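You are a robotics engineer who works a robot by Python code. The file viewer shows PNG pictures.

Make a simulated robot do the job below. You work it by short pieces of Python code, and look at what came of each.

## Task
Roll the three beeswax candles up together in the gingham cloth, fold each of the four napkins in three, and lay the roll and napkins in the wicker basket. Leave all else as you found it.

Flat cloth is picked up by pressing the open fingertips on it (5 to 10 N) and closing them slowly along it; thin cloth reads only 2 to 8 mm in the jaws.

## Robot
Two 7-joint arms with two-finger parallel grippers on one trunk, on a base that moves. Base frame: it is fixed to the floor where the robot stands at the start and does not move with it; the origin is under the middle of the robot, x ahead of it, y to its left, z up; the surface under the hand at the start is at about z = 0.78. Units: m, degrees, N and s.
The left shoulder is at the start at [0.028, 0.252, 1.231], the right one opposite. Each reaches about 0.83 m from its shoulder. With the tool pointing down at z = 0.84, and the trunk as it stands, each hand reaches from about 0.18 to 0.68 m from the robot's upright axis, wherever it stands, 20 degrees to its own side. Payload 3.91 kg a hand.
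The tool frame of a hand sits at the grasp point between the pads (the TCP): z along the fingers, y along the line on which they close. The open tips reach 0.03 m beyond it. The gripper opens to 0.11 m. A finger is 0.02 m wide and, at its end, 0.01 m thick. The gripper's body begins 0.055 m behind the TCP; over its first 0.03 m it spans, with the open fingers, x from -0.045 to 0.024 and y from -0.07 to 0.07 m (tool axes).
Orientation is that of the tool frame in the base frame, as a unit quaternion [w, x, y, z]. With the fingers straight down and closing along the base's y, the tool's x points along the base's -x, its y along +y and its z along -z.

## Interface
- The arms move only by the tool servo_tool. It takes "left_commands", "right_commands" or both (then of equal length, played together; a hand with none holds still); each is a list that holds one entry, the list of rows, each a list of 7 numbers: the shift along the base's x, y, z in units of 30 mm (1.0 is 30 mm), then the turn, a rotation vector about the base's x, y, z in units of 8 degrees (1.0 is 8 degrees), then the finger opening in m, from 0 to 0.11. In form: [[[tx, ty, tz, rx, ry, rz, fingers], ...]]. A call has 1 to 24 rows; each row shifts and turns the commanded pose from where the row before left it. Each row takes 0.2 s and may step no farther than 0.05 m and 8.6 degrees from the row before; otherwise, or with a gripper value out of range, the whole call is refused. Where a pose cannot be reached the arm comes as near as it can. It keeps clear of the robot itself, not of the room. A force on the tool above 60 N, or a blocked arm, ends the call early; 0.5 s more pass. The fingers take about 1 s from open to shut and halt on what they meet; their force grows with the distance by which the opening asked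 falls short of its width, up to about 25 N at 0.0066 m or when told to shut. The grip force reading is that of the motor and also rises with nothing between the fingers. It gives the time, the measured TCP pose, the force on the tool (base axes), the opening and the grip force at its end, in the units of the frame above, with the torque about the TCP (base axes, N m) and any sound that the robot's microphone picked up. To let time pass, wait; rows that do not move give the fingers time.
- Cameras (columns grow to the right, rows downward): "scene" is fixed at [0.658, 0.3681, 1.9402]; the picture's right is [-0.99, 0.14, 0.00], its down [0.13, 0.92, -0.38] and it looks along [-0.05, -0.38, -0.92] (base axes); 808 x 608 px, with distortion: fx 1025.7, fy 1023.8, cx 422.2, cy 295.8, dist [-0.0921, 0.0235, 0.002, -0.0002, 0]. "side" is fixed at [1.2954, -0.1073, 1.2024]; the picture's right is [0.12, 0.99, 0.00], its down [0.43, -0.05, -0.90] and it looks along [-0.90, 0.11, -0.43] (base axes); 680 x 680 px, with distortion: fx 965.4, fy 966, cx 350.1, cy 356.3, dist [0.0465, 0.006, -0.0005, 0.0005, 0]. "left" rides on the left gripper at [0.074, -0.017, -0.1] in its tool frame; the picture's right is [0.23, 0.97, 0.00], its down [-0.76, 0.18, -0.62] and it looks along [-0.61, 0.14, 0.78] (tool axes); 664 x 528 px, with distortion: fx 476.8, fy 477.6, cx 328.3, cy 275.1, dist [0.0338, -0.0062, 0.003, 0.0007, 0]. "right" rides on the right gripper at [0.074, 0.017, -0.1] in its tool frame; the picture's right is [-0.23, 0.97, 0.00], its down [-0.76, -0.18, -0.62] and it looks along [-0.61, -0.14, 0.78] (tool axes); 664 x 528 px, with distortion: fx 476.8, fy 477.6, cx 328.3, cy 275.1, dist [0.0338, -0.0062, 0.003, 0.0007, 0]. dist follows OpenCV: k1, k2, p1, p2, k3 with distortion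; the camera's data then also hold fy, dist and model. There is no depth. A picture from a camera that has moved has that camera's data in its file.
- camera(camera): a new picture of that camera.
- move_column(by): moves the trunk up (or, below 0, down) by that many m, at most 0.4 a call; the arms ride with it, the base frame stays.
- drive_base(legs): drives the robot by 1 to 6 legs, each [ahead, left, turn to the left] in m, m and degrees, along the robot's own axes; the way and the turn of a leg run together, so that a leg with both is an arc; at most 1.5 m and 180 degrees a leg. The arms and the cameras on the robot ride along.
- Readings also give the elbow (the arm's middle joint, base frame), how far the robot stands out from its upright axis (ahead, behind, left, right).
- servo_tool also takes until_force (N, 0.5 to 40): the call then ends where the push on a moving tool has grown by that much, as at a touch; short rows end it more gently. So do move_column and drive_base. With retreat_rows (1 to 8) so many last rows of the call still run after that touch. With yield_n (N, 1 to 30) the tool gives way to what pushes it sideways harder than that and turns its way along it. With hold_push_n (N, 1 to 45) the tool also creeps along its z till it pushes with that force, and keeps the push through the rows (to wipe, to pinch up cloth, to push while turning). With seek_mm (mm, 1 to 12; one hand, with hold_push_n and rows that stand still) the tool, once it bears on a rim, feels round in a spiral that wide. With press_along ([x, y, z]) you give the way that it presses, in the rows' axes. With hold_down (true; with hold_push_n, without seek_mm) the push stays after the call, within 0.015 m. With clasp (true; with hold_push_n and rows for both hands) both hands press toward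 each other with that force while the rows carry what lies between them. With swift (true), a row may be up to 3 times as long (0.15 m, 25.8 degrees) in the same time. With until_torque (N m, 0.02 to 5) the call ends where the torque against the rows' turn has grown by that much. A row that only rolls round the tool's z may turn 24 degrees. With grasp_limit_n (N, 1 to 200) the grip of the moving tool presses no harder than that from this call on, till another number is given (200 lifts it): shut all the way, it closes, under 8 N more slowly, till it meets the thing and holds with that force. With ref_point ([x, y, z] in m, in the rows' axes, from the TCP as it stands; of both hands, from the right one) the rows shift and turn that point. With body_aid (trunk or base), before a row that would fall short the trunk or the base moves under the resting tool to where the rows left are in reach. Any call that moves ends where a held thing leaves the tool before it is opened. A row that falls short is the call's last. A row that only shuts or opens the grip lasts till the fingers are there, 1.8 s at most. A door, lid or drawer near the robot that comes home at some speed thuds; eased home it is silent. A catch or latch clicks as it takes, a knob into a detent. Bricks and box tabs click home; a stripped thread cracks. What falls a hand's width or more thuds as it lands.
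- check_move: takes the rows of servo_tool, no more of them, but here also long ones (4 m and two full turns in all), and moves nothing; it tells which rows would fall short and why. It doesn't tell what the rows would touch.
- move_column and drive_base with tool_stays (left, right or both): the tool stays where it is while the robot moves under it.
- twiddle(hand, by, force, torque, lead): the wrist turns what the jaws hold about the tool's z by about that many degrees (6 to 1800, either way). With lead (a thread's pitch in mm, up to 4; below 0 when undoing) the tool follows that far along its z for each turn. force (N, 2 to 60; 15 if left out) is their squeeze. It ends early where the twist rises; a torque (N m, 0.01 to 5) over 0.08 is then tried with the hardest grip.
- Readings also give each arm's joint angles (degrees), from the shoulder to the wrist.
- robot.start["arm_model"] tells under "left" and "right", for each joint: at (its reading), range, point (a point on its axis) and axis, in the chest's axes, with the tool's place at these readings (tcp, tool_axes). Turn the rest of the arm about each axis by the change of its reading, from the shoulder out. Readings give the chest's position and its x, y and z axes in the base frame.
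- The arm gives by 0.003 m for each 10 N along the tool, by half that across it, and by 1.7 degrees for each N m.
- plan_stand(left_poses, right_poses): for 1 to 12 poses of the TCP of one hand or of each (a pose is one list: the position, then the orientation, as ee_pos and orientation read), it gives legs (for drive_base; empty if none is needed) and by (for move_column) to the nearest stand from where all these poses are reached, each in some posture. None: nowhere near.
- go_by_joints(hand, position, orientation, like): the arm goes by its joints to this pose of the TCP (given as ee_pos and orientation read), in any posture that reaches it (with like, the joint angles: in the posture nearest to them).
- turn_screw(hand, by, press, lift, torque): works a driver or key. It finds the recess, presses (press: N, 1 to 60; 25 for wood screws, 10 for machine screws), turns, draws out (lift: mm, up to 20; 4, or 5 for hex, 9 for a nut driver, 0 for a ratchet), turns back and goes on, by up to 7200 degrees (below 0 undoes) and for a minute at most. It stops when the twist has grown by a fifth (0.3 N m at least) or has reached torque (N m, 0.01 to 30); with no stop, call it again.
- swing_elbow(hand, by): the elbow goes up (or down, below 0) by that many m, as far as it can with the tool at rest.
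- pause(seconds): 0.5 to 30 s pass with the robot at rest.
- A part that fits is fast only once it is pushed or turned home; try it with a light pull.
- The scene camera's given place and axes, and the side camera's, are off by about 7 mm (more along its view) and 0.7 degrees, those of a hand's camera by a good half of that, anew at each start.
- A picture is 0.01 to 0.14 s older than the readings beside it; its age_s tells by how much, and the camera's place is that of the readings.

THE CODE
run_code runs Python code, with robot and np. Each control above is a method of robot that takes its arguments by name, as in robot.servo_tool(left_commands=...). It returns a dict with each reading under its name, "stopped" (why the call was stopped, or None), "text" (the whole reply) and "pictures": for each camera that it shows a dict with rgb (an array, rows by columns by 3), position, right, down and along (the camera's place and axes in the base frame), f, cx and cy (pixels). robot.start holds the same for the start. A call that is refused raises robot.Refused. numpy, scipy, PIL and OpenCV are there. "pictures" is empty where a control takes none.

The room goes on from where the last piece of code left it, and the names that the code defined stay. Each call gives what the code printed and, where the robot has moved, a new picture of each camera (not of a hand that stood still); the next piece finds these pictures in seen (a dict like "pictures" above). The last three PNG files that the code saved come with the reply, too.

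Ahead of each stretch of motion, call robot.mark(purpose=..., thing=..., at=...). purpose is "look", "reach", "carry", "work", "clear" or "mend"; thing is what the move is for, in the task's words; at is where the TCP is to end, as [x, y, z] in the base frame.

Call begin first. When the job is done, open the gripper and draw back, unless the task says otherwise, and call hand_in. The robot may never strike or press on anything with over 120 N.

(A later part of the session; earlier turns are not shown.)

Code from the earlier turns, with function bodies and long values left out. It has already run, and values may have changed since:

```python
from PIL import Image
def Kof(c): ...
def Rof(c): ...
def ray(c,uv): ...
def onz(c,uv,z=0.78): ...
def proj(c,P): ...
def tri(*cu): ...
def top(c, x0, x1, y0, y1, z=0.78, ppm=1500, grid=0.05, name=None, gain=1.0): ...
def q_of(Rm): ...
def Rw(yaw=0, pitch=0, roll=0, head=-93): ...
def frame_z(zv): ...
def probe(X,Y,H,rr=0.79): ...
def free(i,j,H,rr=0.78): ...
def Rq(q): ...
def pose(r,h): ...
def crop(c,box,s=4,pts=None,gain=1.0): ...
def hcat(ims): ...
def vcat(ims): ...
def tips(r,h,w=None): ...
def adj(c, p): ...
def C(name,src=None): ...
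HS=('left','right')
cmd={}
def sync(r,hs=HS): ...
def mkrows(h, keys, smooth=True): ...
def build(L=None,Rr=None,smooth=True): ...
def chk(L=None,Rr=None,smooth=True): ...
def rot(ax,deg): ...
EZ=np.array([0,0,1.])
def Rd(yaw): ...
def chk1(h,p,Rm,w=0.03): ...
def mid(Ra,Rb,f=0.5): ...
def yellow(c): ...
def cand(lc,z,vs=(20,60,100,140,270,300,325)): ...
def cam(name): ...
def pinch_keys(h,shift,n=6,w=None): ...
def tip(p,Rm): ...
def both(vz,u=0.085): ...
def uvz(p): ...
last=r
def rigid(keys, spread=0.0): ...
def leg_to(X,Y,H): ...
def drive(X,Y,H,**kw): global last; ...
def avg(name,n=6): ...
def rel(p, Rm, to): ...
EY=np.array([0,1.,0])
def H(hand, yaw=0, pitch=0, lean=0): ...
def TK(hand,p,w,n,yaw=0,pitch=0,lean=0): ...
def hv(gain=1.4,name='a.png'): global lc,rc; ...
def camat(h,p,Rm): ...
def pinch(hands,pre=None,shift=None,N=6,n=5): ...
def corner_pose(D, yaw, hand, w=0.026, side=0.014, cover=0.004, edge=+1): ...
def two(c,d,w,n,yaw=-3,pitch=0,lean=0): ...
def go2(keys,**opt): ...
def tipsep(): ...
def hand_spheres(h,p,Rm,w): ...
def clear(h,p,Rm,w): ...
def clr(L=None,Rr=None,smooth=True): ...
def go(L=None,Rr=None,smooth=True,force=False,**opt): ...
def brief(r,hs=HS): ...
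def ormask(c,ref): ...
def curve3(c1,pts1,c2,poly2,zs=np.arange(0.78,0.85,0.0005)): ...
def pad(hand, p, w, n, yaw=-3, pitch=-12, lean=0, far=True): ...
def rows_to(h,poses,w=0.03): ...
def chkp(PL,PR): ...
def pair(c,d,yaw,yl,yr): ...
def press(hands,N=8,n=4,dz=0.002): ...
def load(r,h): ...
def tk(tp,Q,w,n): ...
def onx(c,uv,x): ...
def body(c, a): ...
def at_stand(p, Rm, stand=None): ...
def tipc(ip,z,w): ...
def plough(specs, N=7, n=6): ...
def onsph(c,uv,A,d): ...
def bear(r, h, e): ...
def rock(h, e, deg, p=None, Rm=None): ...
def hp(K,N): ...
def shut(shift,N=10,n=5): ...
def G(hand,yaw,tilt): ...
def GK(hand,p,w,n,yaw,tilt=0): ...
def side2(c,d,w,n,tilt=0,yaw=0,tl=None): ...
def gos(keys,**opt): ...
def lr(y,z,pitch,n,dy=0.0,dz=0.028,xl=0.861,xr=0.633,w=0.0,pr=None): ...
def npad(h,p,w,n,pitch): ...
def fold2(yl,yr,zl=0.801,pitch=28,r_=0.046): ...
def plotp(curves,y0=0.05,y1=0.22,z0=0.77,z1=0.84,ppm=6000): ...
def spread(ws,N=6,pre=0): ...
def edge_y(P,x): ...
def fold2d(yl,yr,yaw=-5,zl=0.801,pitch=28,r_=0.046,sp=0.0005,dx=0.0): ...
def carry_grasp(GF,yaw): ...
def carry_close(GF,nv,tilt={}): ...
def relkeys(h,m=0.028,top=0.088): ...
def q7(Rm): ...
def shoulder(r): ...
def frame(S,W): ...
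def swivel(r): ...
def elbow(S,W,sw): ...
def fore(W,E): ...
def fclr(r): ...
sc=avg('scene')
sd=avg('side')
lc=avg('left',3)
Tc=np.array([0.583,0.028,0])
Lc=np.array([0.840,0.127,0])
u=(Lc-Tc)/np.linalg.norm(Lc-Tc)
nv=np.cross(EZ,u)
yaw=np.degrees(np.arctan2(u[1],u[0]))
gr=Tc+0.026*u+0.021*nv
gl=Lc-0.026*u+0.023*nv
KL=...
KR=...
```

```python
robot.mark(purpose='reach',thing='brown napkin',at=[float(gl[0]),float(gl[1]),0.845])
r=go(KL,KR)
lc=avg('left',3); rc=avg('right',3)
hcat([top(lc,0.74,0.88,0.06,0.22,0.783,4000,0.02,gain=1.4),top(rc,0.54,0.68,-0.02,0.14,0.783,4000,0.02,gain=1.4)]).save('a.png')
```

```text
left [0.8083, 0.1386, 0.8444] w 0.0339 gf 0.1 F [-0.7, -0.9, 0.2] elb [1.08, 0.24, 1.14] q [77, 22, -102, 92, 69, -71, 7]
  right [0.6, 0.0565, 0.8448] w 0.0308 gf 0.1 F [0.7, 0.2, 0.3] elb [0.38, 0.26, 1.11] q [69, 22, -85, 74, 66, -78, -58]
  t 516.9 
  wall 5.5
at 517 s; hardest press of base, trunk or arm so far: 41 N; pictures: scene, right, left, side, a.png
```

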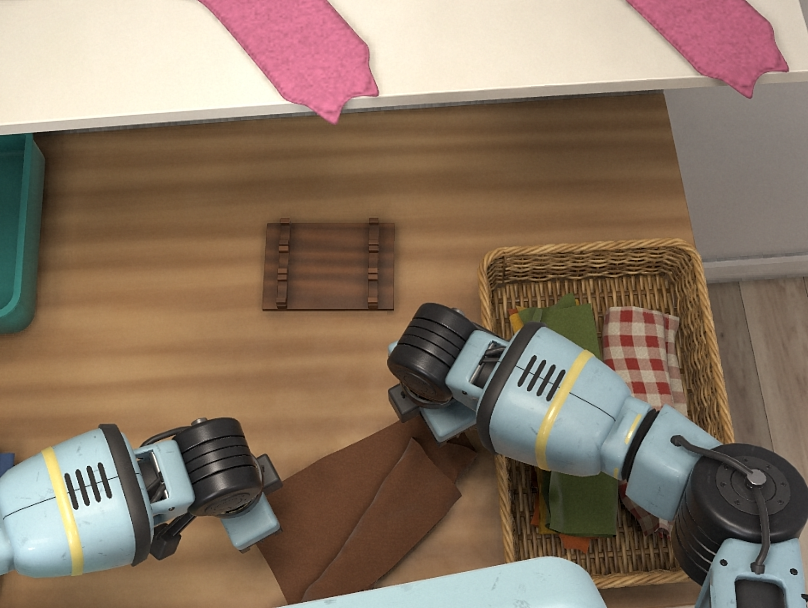

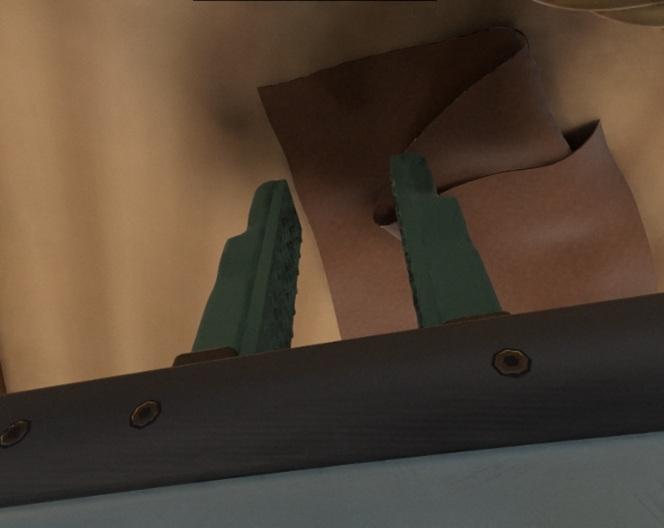

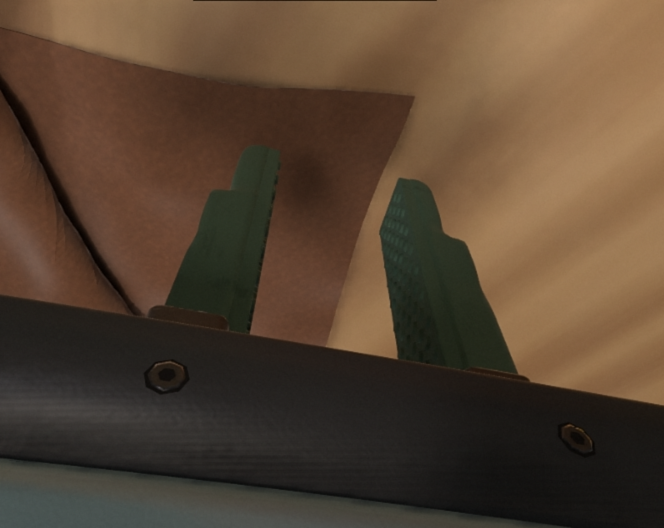

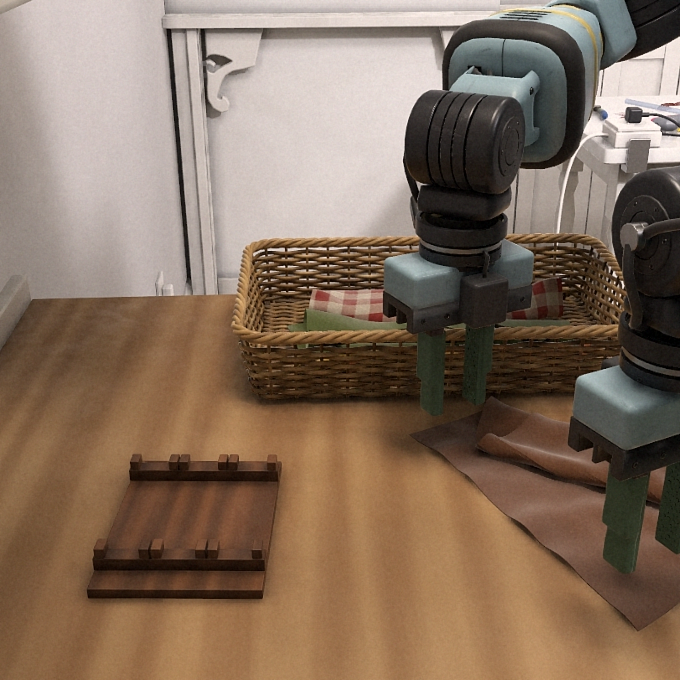

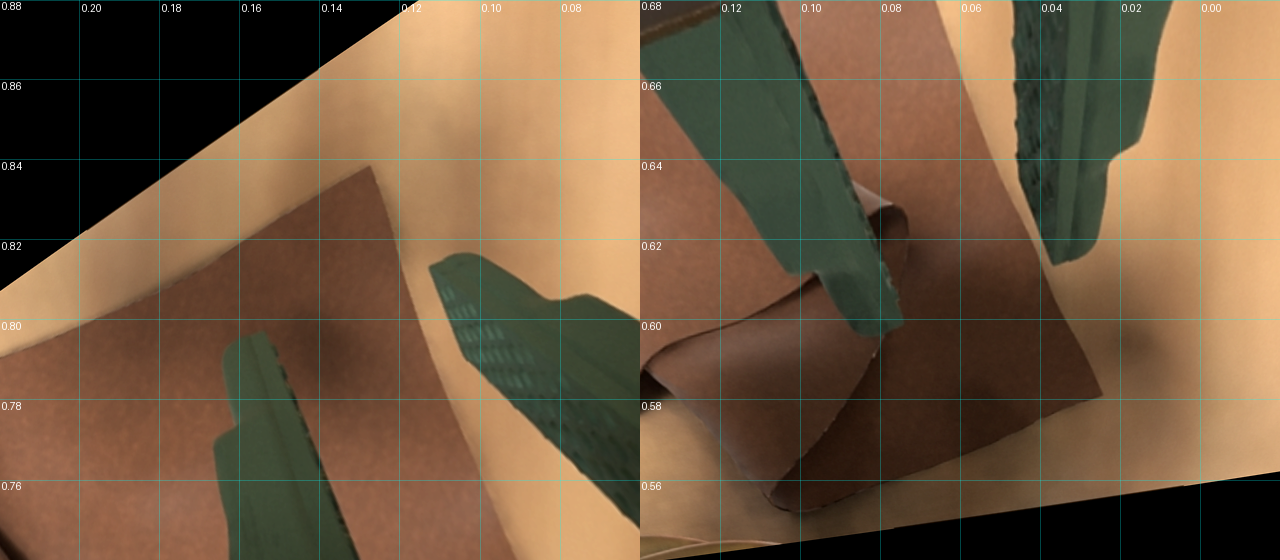

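```python
yl_,yr_=20,23
nl=rot(EZ,yl_)@EY; nr=rot(EZ,yr_)@EY
el=np.array([0.8145,0.1192,0]); er=np.array([0.6025,0.0358,0])
gl=el+0.023*nl; gr=er+0.020*nr
print(gl,gr,np.linalg.norm(el-er))
robot.mark(purpose='reach',thing='brown napkin',at=[float(gl[0]),float(gl[1]),0.812])
r=go([TK('left',gl+0.784*EZ,0.034,3,yl_)],[TK('right',gr+0.784*EZ,0.028,3,yr_)])
r=pinch(HS,None,{'left':nl*0.010,'right':nr*0.007},N=8)
hv()
```

```text
[0.80663354 0.14081293 0.        ] [0.59468538 0.0542101  0.        ] 0.22781474930302467
  left [0.8065, 0.141, 0.8141] w 0.0339 gf 0.1 F [-0.8, -0.9, 0.0] elb [1.07, 0.24, 1.13] q [75, 21, -104, 88, 68, -68, 5]
  right [0.5946, 0.0535, 0.814] w 0.0278 gf 0.0 F [0.5, 0.2, 0.3] elb [0.39, 0.26, 1.1] q [67, 21, -85, 69, 66, -74, -63]
  t 518.0 
  wall 1.4
  left [0.8033, 0.149, 0.8109] w 0.002 gf 25.3 F [-1.1, -2.9, 6.1] elb [1.07, 0.24, 1.13] q [74, 21, -105, 89, 67, -68, 7]
  right [0.5928, 0.0593, 0.8097] w 0.0062 gf 20.0 F [1.4, -0.7, 9.5] elb [0.38, 0.26, 1.1] q [66, 21, -85, 70, 65, -74, -62]
  t 520.6 
  wall 7.2
at 521 s; hardest press of base, trunk or arm so far: 41 N; pictures: scene, right, left, side, a.png
```

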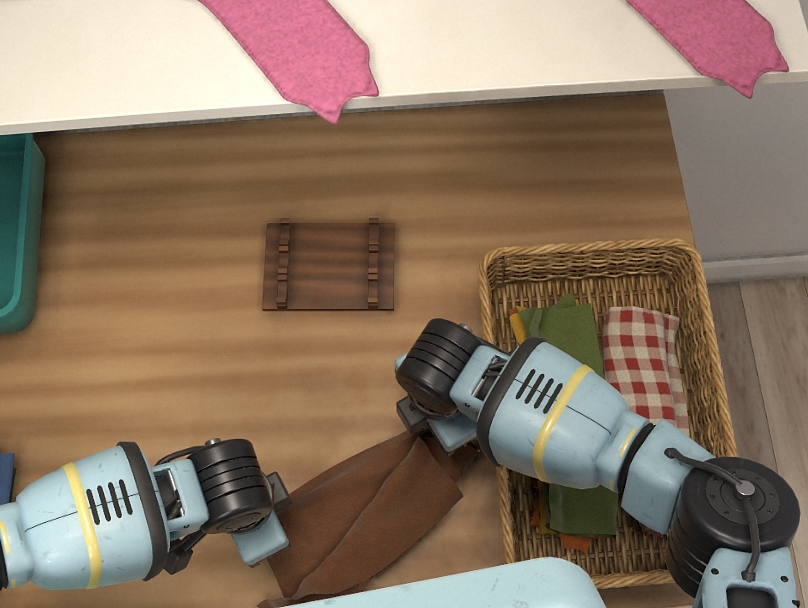

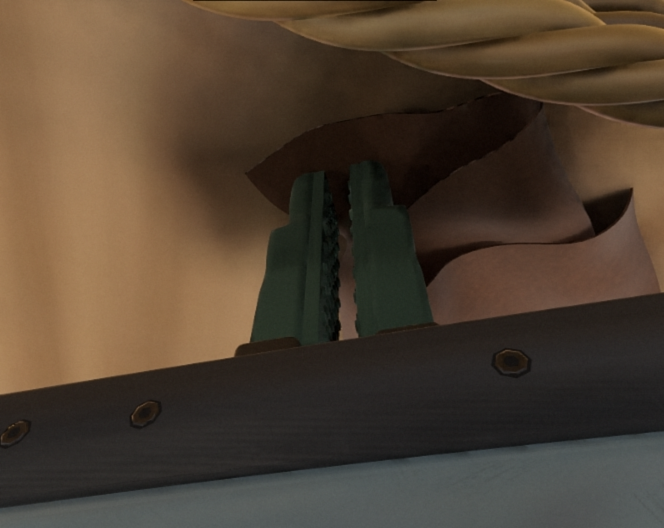

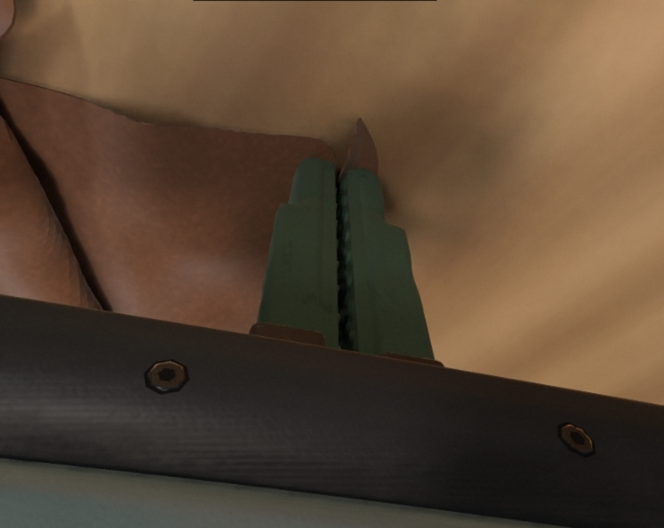

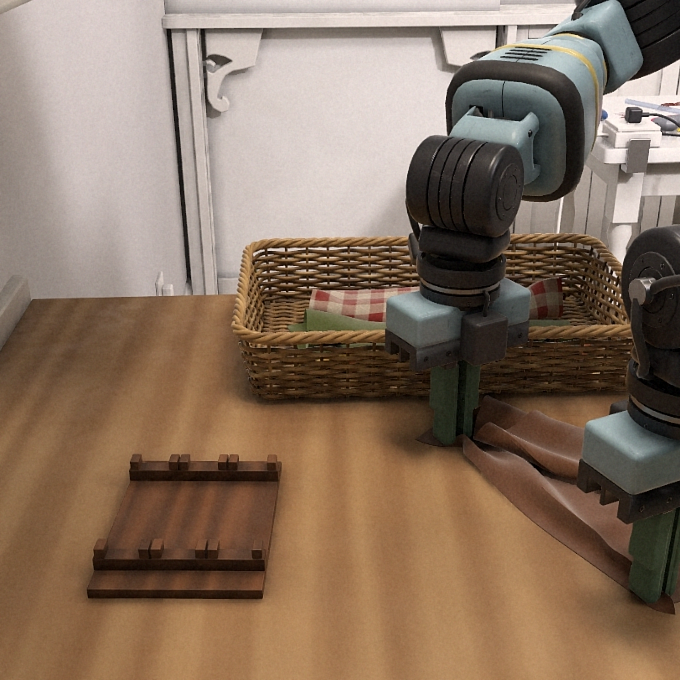

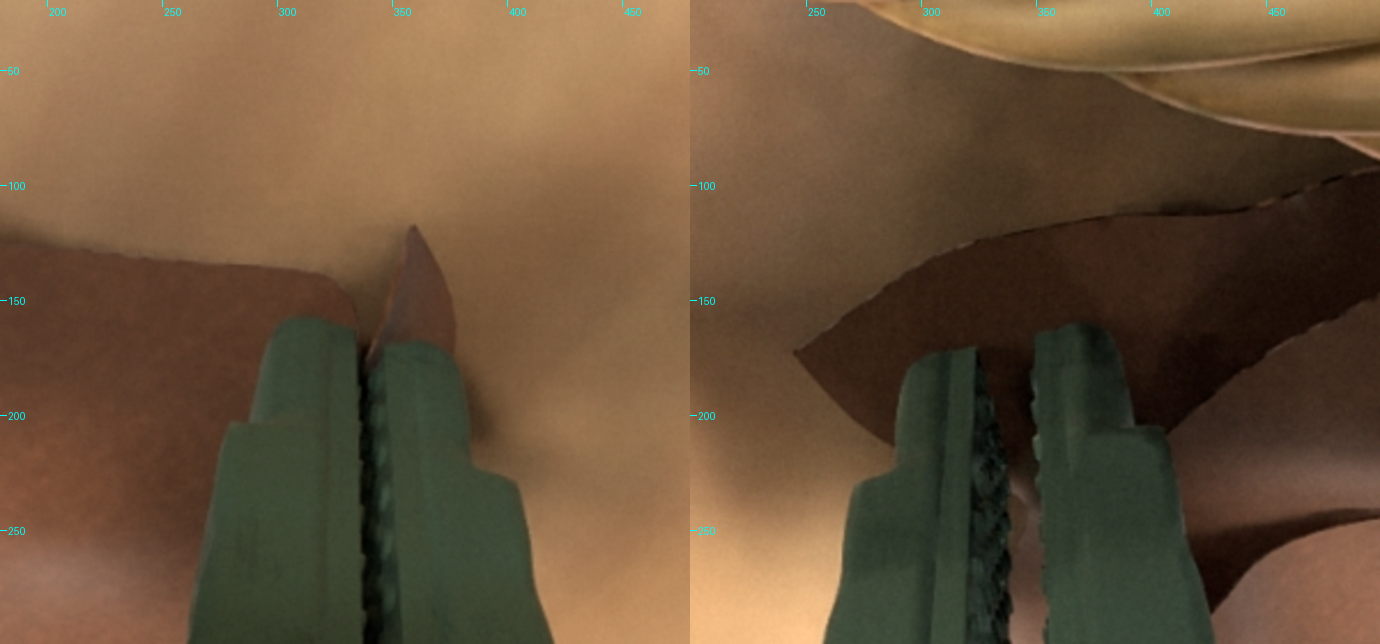

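```python
robot.mark(purpose='work',thing='brown napkin',at=[0.803,0.149,0.816])
r=go(*[[(cmd[h][0]+0.005*EZ,None,0.0,2)] for h in HS],smooth=False)
hv(2.0)
```

```text
off right [-1.1  1.7 -1.7] 0.3
  left [0.8033, 0.1502, 0.8125] w 0.002 gf 25.3 F [-1.0, -1.2, 0.1] elb [1.07, 0.24, 1.13] q [74, 21, -105, 90, 67, -68, 7]
  right [0.5917, 0.061, 0.8101] w 0.0018 gf 8.5 F [0.9, 0.2, 0.0] elb [0.38, 0.27, 1.1] q [66, 22, -85, 71, 65, -74, -62]
  t 522.2 
  wall 4.8
at 522 s; hardest press of base, trunk or arm so far: 41 N; pictures: scene, right, side, a.png
```

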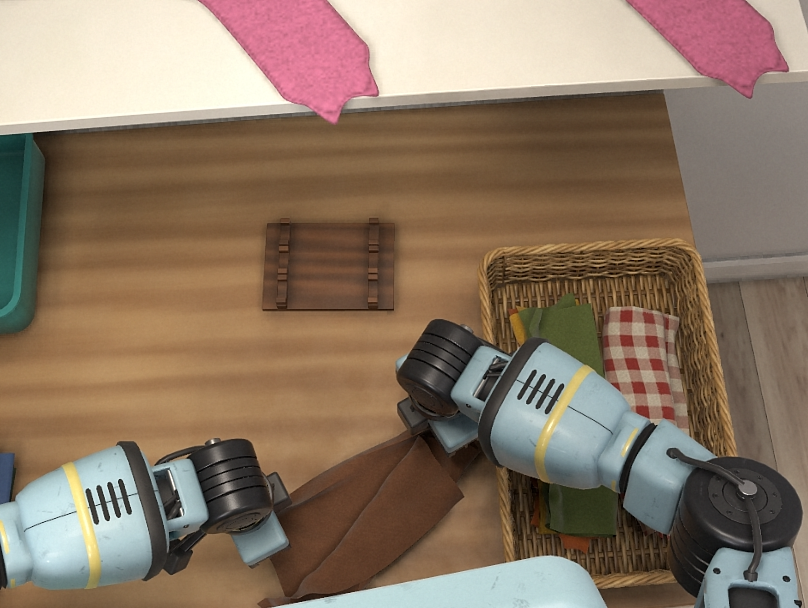

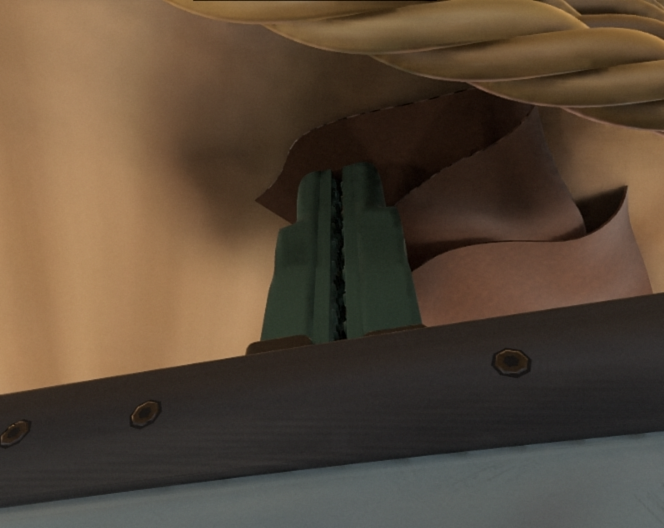

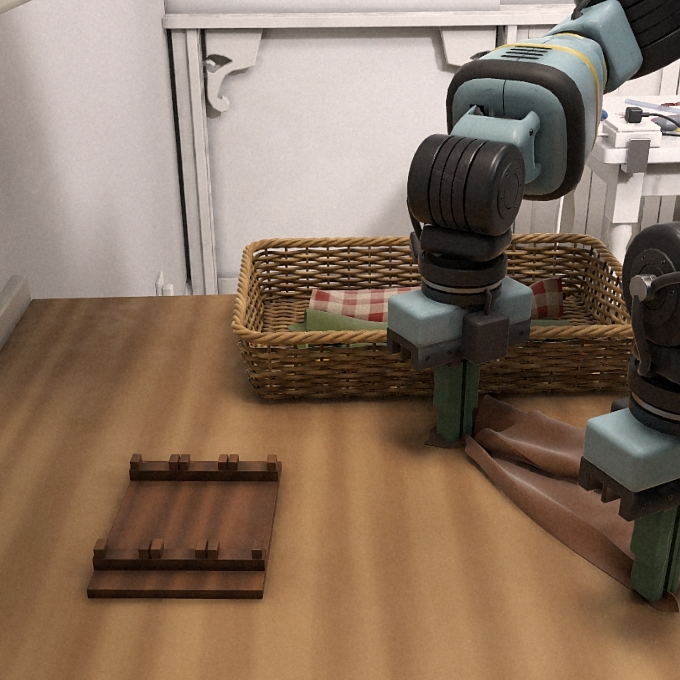

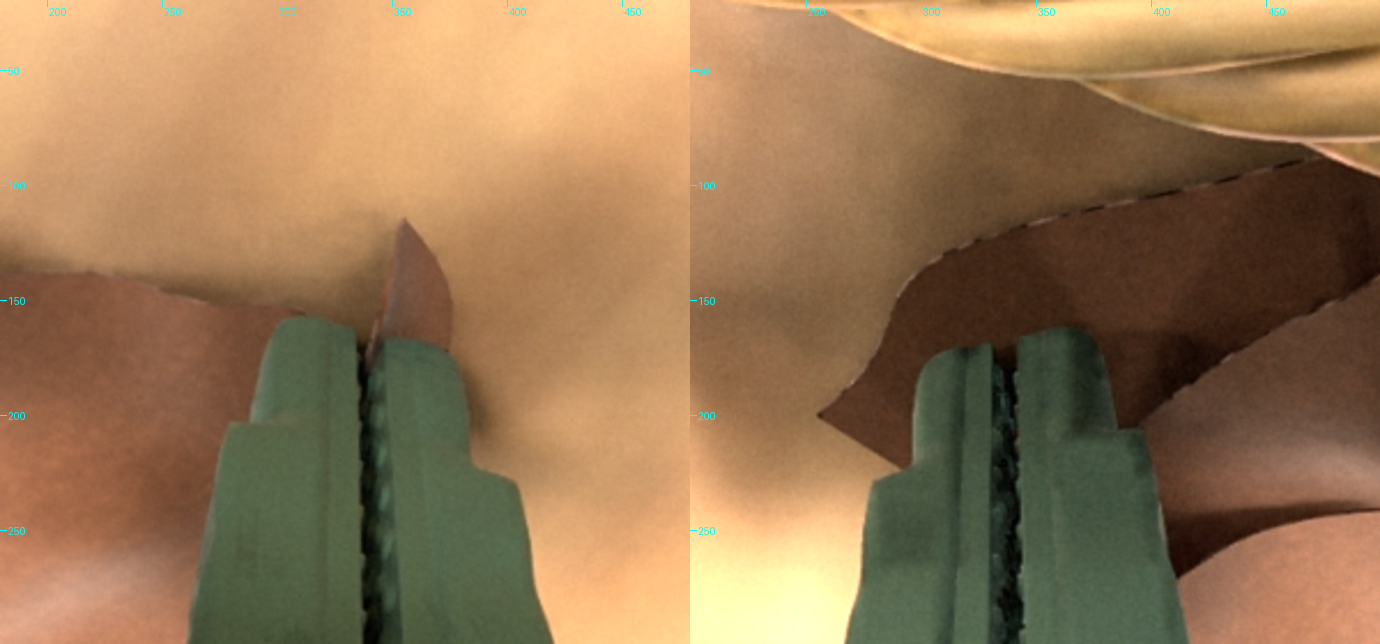

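```python
t,d=tipsep(); print(t,d)
robot.mark(purpose='work',thing='brown napkin',at=[0.83,0.13,0.88])
r=go2([([0.700,0.105,0.795],0.228,0,2,22,1),([0.722,0.092,0.86],0.226,0,3,13,9)])
hv(1.6)
```

```text
[array([0.80319239, 0.15011997, 0.7825003 ]), array([0.59168795, 0.06105875, 0.78010006])] 0.22950335595691046
  off left [ 0.1  1.7 -1.1] 0.6
  off right [-1.1  2.1 -0.5] 0.2
  left [0.8311, 0.1237, 0.8885] w 0.002 gf 25.0 F [-0.7, -1.1, -0.4] elb [1.1, 0.24, 1.18] q [83, 26, -104, 100, 64, -73, 4]
  right [0.6097, 0.0733, 0.8891] w 0.0018 gf 8.7 F [0.4, 0.1, -0.2] elb [0.35, 0.27, 1.12] q [68, 28, -82, 91, 58, -79, -40]
  t 523.7 
  wall 5.6
at 524 s; hardest press of base, trunk or arm so far: 41 N; pictures: scene, right, left, side, a.png
```

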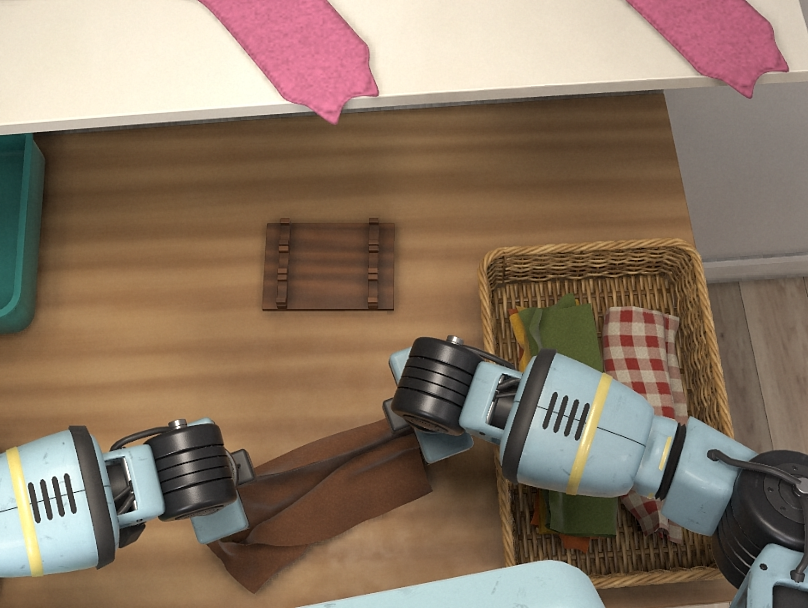

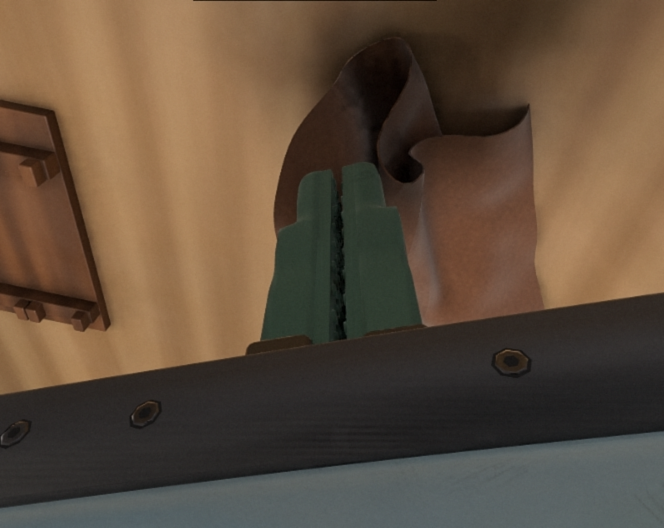

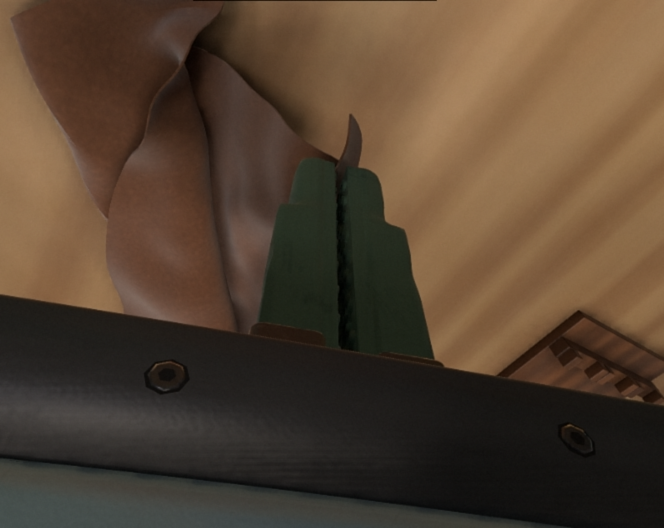

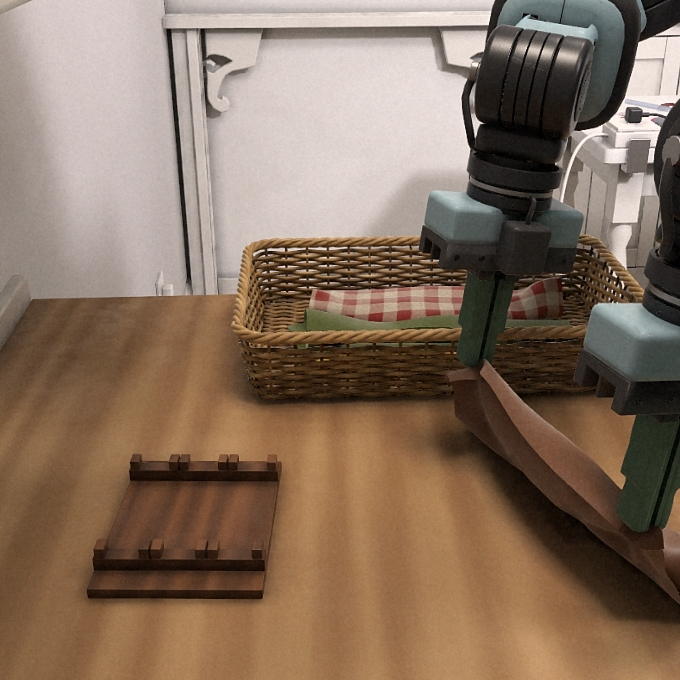

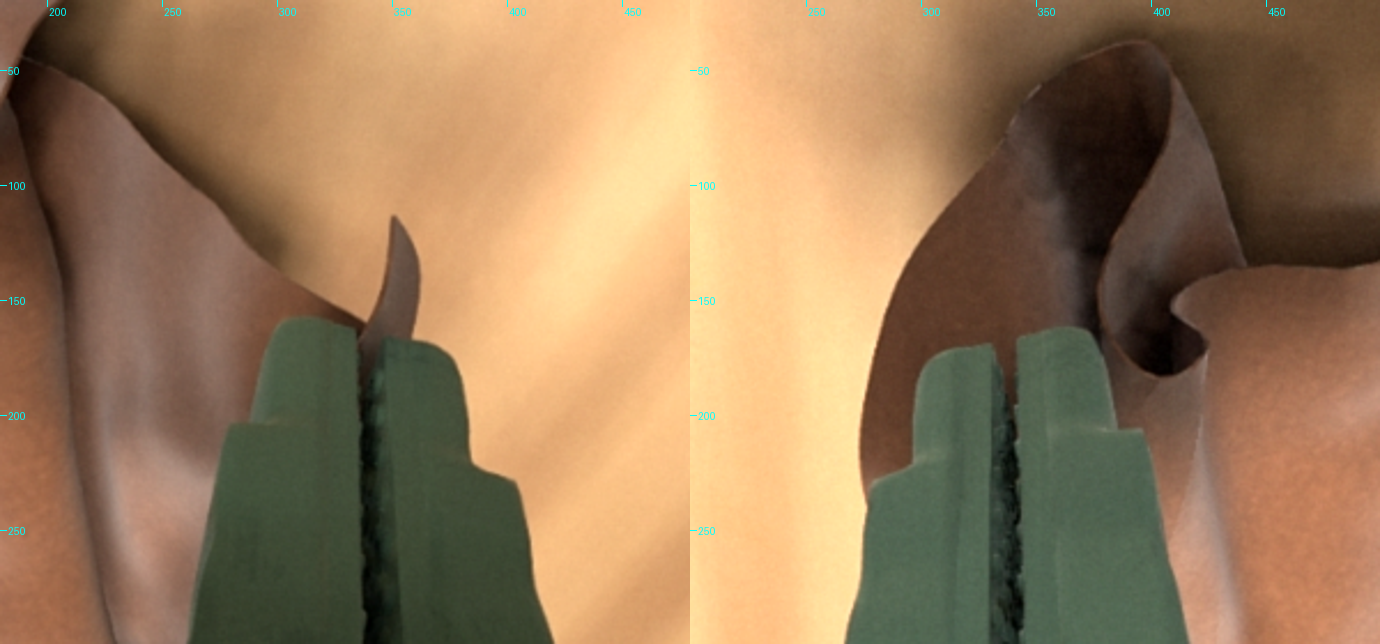

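```python
robot.mark(purpose='work',thing='brown napkin',at=[0.866,0.021,1.087])
r=go2([([0.750,0.048,0.962],0.226,0,4,4,22),([0.753,0.004,1.062],0.226,0,5,0,35)])
lc=avg('left',2); rc=avg('right',2); sd=avg('side',3); sc=avg('scene',3)
print(tipsep())
```

```text
off left [ 0.4  1.8 -2. ] 0.2
  off right [-0.5  1.7 -1.3] 0.2
  left [0.8664, 0.023, 1.0846] w 0.002 gf 25.1 F [-0.2, -0.8, -0.8] elb [1.15, 0.25, 1.28] q [103, 36, -100, 109, 57, -74, -9]
  right [0.6395, 0.0229, 1.0853] w 0.0018 gf 8.9 F [0.8, 0.0, -0.1] elb [0.36, 0.24, 1.19] q [83, 26, -75, 105, 46, -91, -18]
  t 526.2 
  wall 10.7
([array([0.86634273, 0.00587699, 1.05996671]), array([0.63951795, 0.00577699, 1.06066665])], np.float64(0.22682588573017046))
at 527 s; hardest press of base, trunk or arm so far: 41 N; pictures: scene, right, left, side
```

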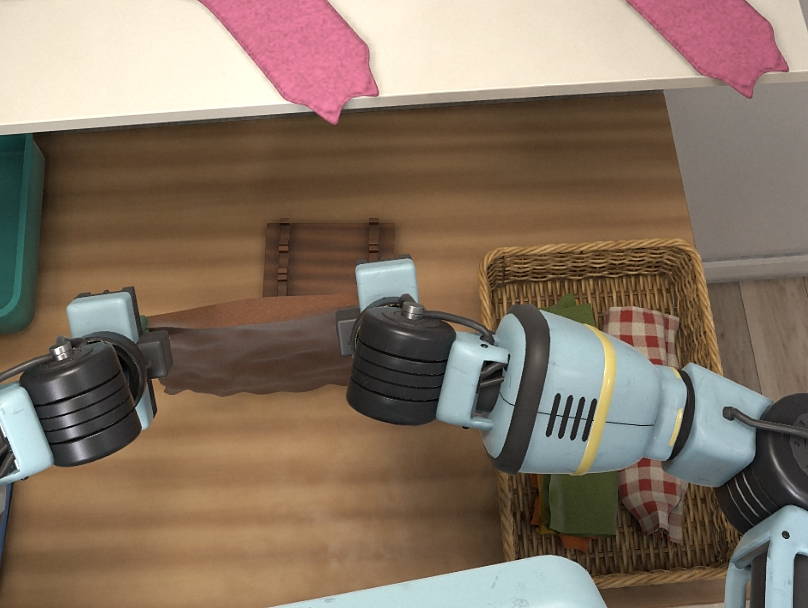

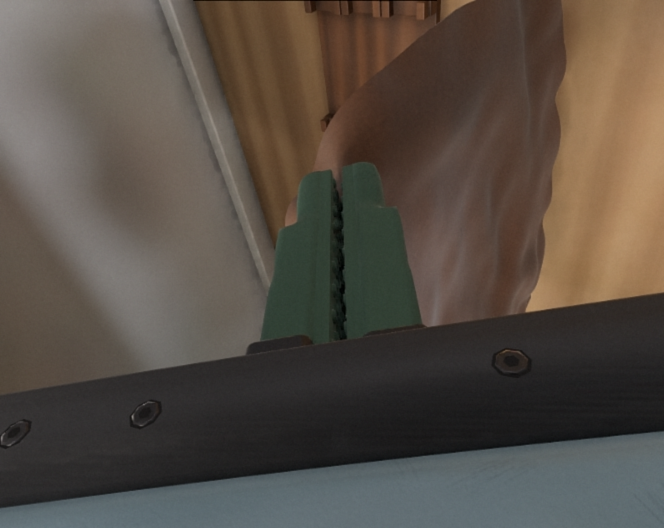

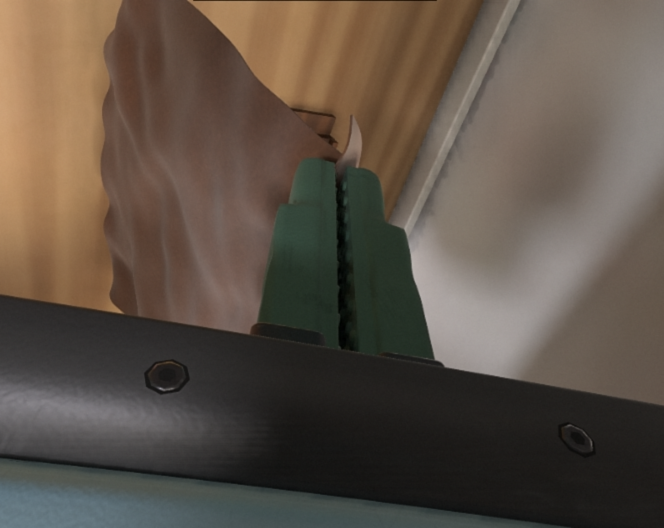

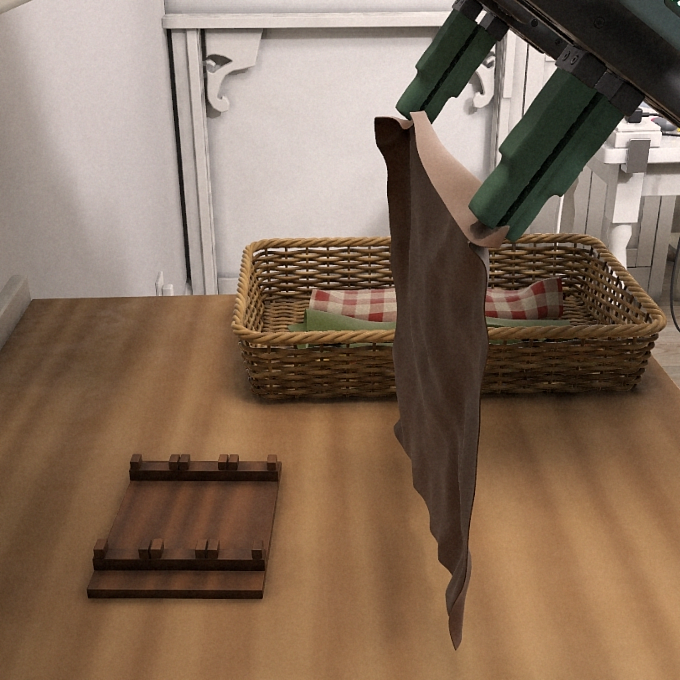

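```python
print(tri((sd,(456,651)),(sc,(166,392))))
for x in (0.875,0.885,0.895): print(onx(sd,(456,651),x))
for x in (0.60,0.61,0.62): print(onx(sd,(394,430),x), onx(sd,(375,118),x))
print(tri((sd,(394,430)),(lc,(110,300))))
hcat([crop(sd,(340,80,560,400),3,None,1.6),crop(sd,(340,380,560,680),3,None,1.6)]).save('a.png')
crop(sc,(120,260,400,420),4,None,1.6).save('b.png')
```

```text
(array([ 0.89905892, -0.0044325 ,  0.83278513]), [0.0021, 0.0021])
[0.875      0.00406029 0.80898184]
[0.885      0.00141138 0.81834003]
[ 0.895      -0.00123753  0.82769821]
[0.6        0.01254602 0.79744786] [ 0.6        -0.0065329   1.05682831]
[0.61       0.01082261 0.80327116] [ 0.61       -0.00798195  1.05892166]
[0.62       0.0090992  0.80909446] [ 0.62       -0.009431    1.06101501]
(array([0.59380915, 0.0106444 , 0.79738709]), [0.0041, 0.0041])
at 527 s; hardest press of base, trunk or arm so far: 41 N; pictures: a.png, b.png
```

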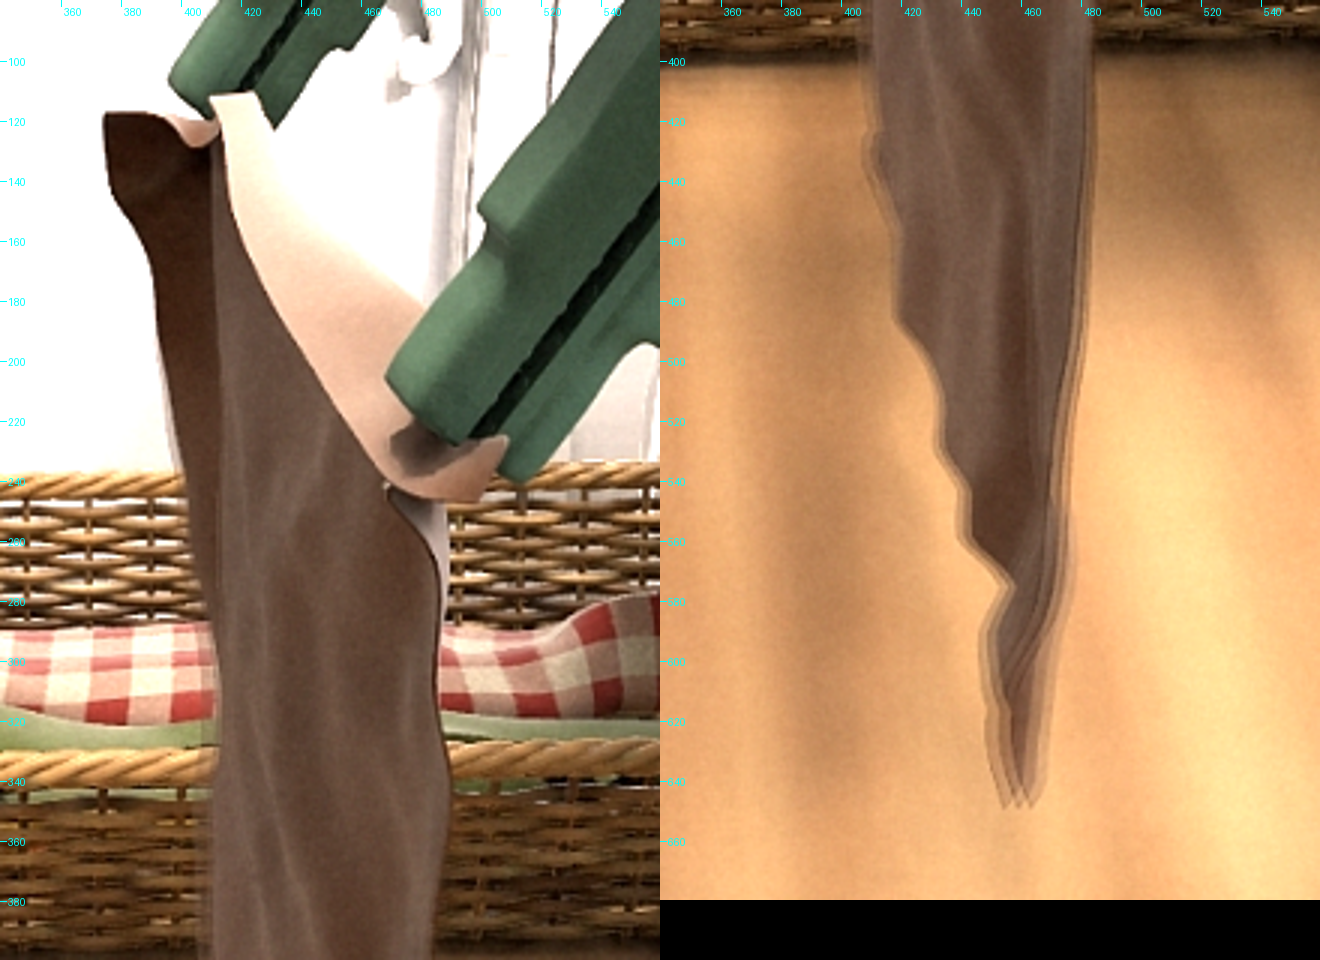

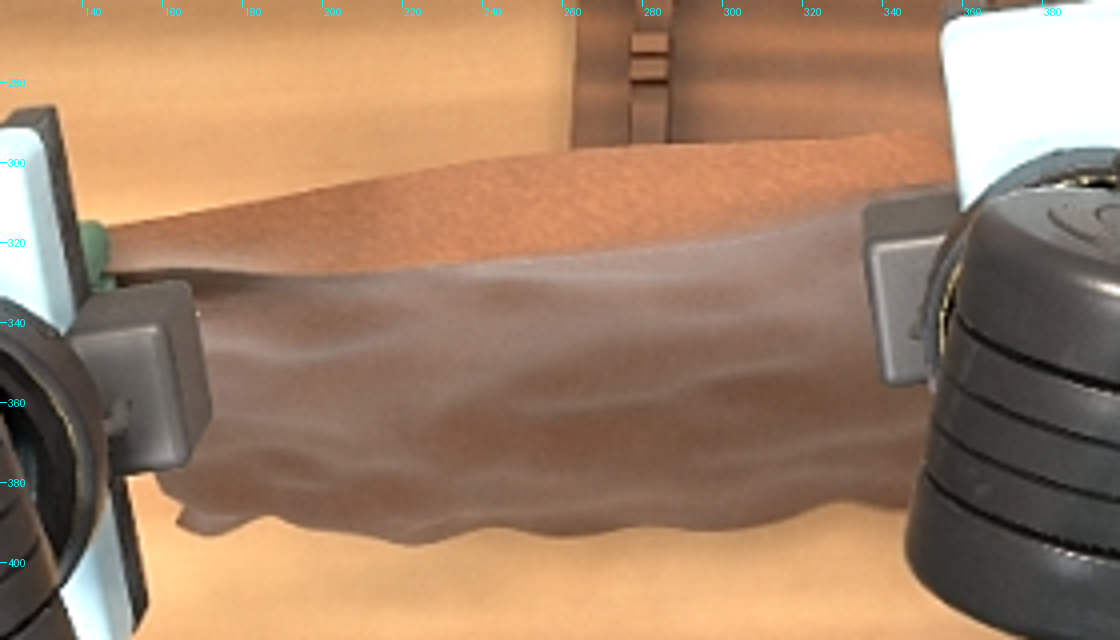

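```python
kw=dict(dz=0.016,xl=0.860,xr=0.634)
keys=[lr(-0.014,1.040,35,3,**{**kw,'dz':0.010,'xl':0.862,'xr':0.636}),lr(-0.012,1.015,33,2,**kw),lr(0.021,0.984,27,2,**kw),lr(0.100,0.911,13,4,**kw),lr(0.166,0.846,2,4,**kw),lr(0.196,0.834,0,3,**kw)]
KL=[k[0] for k in keys];KR=[k[1] for k in keys]
print(clr(KL,KR))
robot.mark(purpose='work',thing='brown napkin',at=[0.860,0.196,0.864])
r=go(KL,KR)
sc=avg('scene',3); lc=avg('left',2); rc=avg('right',2)
top(sc,0.55,0.95,-0.06,0.28,0.783,2200,gain=1.4).save('a.png')
```

```text
{'left': [0.273, 0.115, 0.137], 'right': [0.078, 0.1, 0.153]}
  left [0.86, 0.1969, 0.8631] w 0.002 gf 25.3 F [-1.1, -0.9, 0.0] elb [1.14, 0.26, 1.17] q [81, 33, -108, 110, 67, -70, -6]
  right [0.6336, 0.1978, 0.8796] w 0.0018 gf 8.8 F [0.9, 0.6, -0.6] elb [0.34, 0.29, 1.09] q [62, 29, -83, 109, 58, -90, -13]
  t 531.4 
  wall 15.6
at 531 s; hardest press of base, trunk or arm so far: 41 N; pictures: scene, right, left, side, a.png
```

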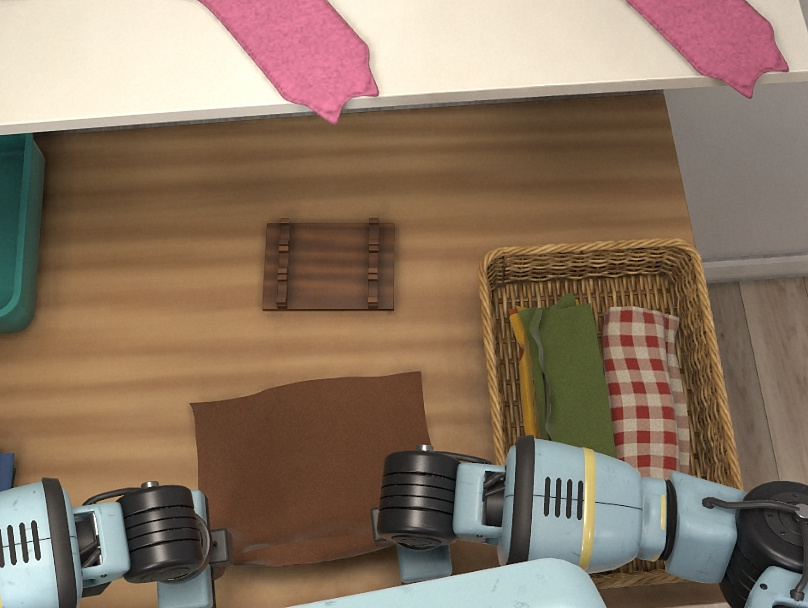

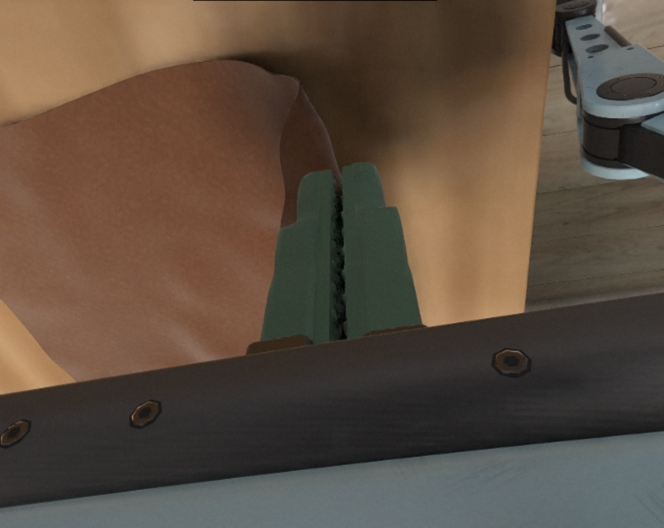

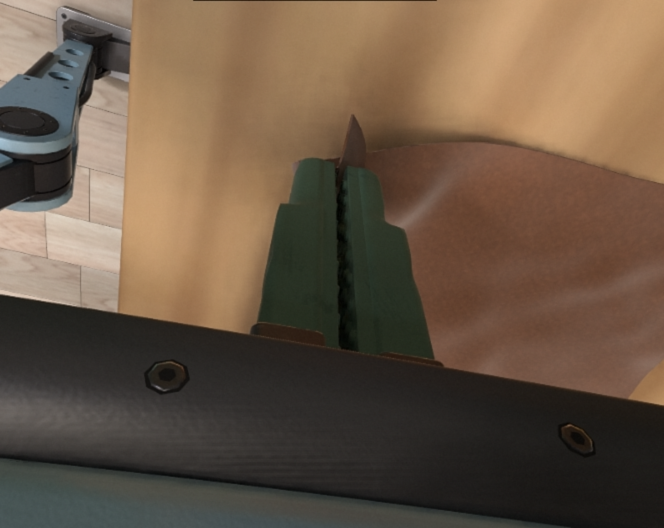

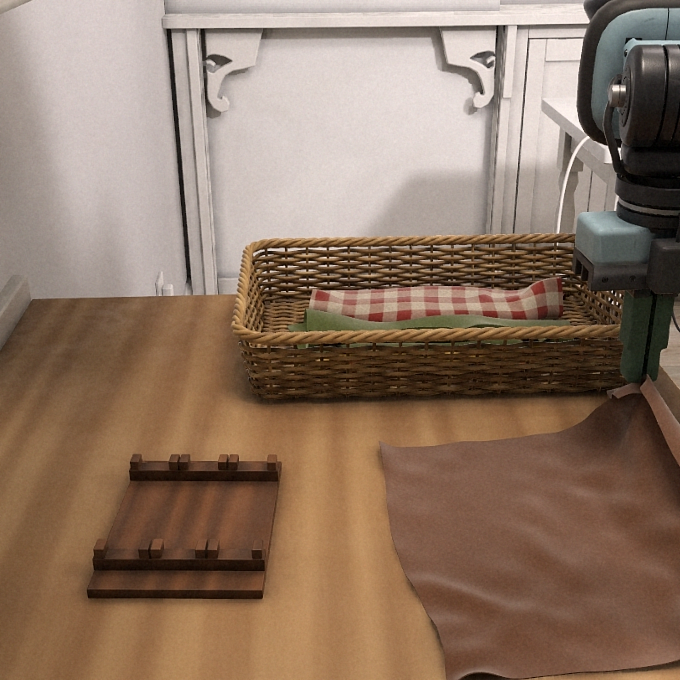

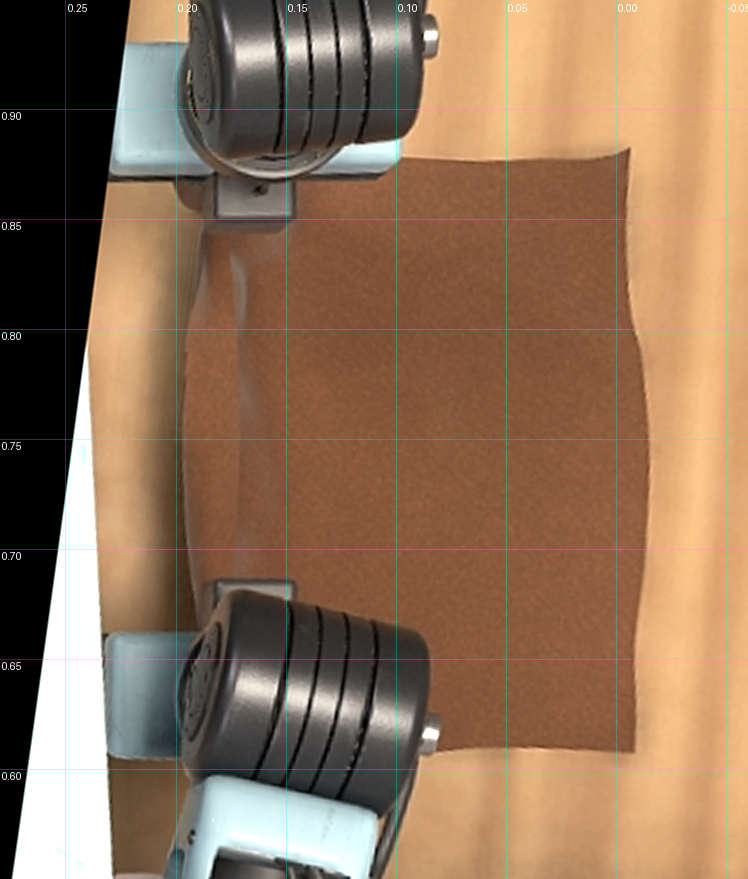

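```python
KL=[TK('left',[0.860,0.176,0.832],0,2,0,3),TK('left',[0.860,0.152,0.819],0,2,0,6),TK('left',[0.860,0.140,0.796],0,3,0,4)]
KR=[TK('right',[0.634,0.170,0.848],0,2,0,3),TK('right',[0.634,0.137,0.829],0,2,0,6),TK('right',[0.634,0.119,0.797],0,3,0,4)]
robot.mark(purpose='work',thing='brown napkin',at=[0.860,0.142,0.826])
r=go(KL,KR)
sc=avg('scene',3); lc=avg('left',2); rc=avg('right',2)
top(sc,0.55,0.95,-0.06,0.28,0.783,2200,gain=1.4).save('a.png')
hcat([top(lc,0.76,0.92,0.04,0.22,0.785,3600,0.02,gain=1.5),top(rc,0.57,0.73,0.04,0.22,0.785,3600,0.02,gain=1.5)]).save('b.png')
```

```text
off right [-1.   1.7 -0.8] 0.4
  left [0.8601, 0.1433, 0.8245] w 0.002 gf 25.1 F [-1.1, -0.7, -0.1] elb [1.12, 0.25, 1.15] q [78, 29, -109, 97, 64, -65, -12]
  right [0.633, 0.1228, 0.8261] w 0.0018 gf 9.1 F [0.7, 0.1, -0.1] elb [0.37, 0.28, 1.08] q [61, 24, -84, 90, 54, -79, -24]
  t 533.3 
  wall 7.5
at 533 s; hardest press of base, trunk or arm so far: 41 N; pictures: scene, right, left, side, a.png, b.png
```

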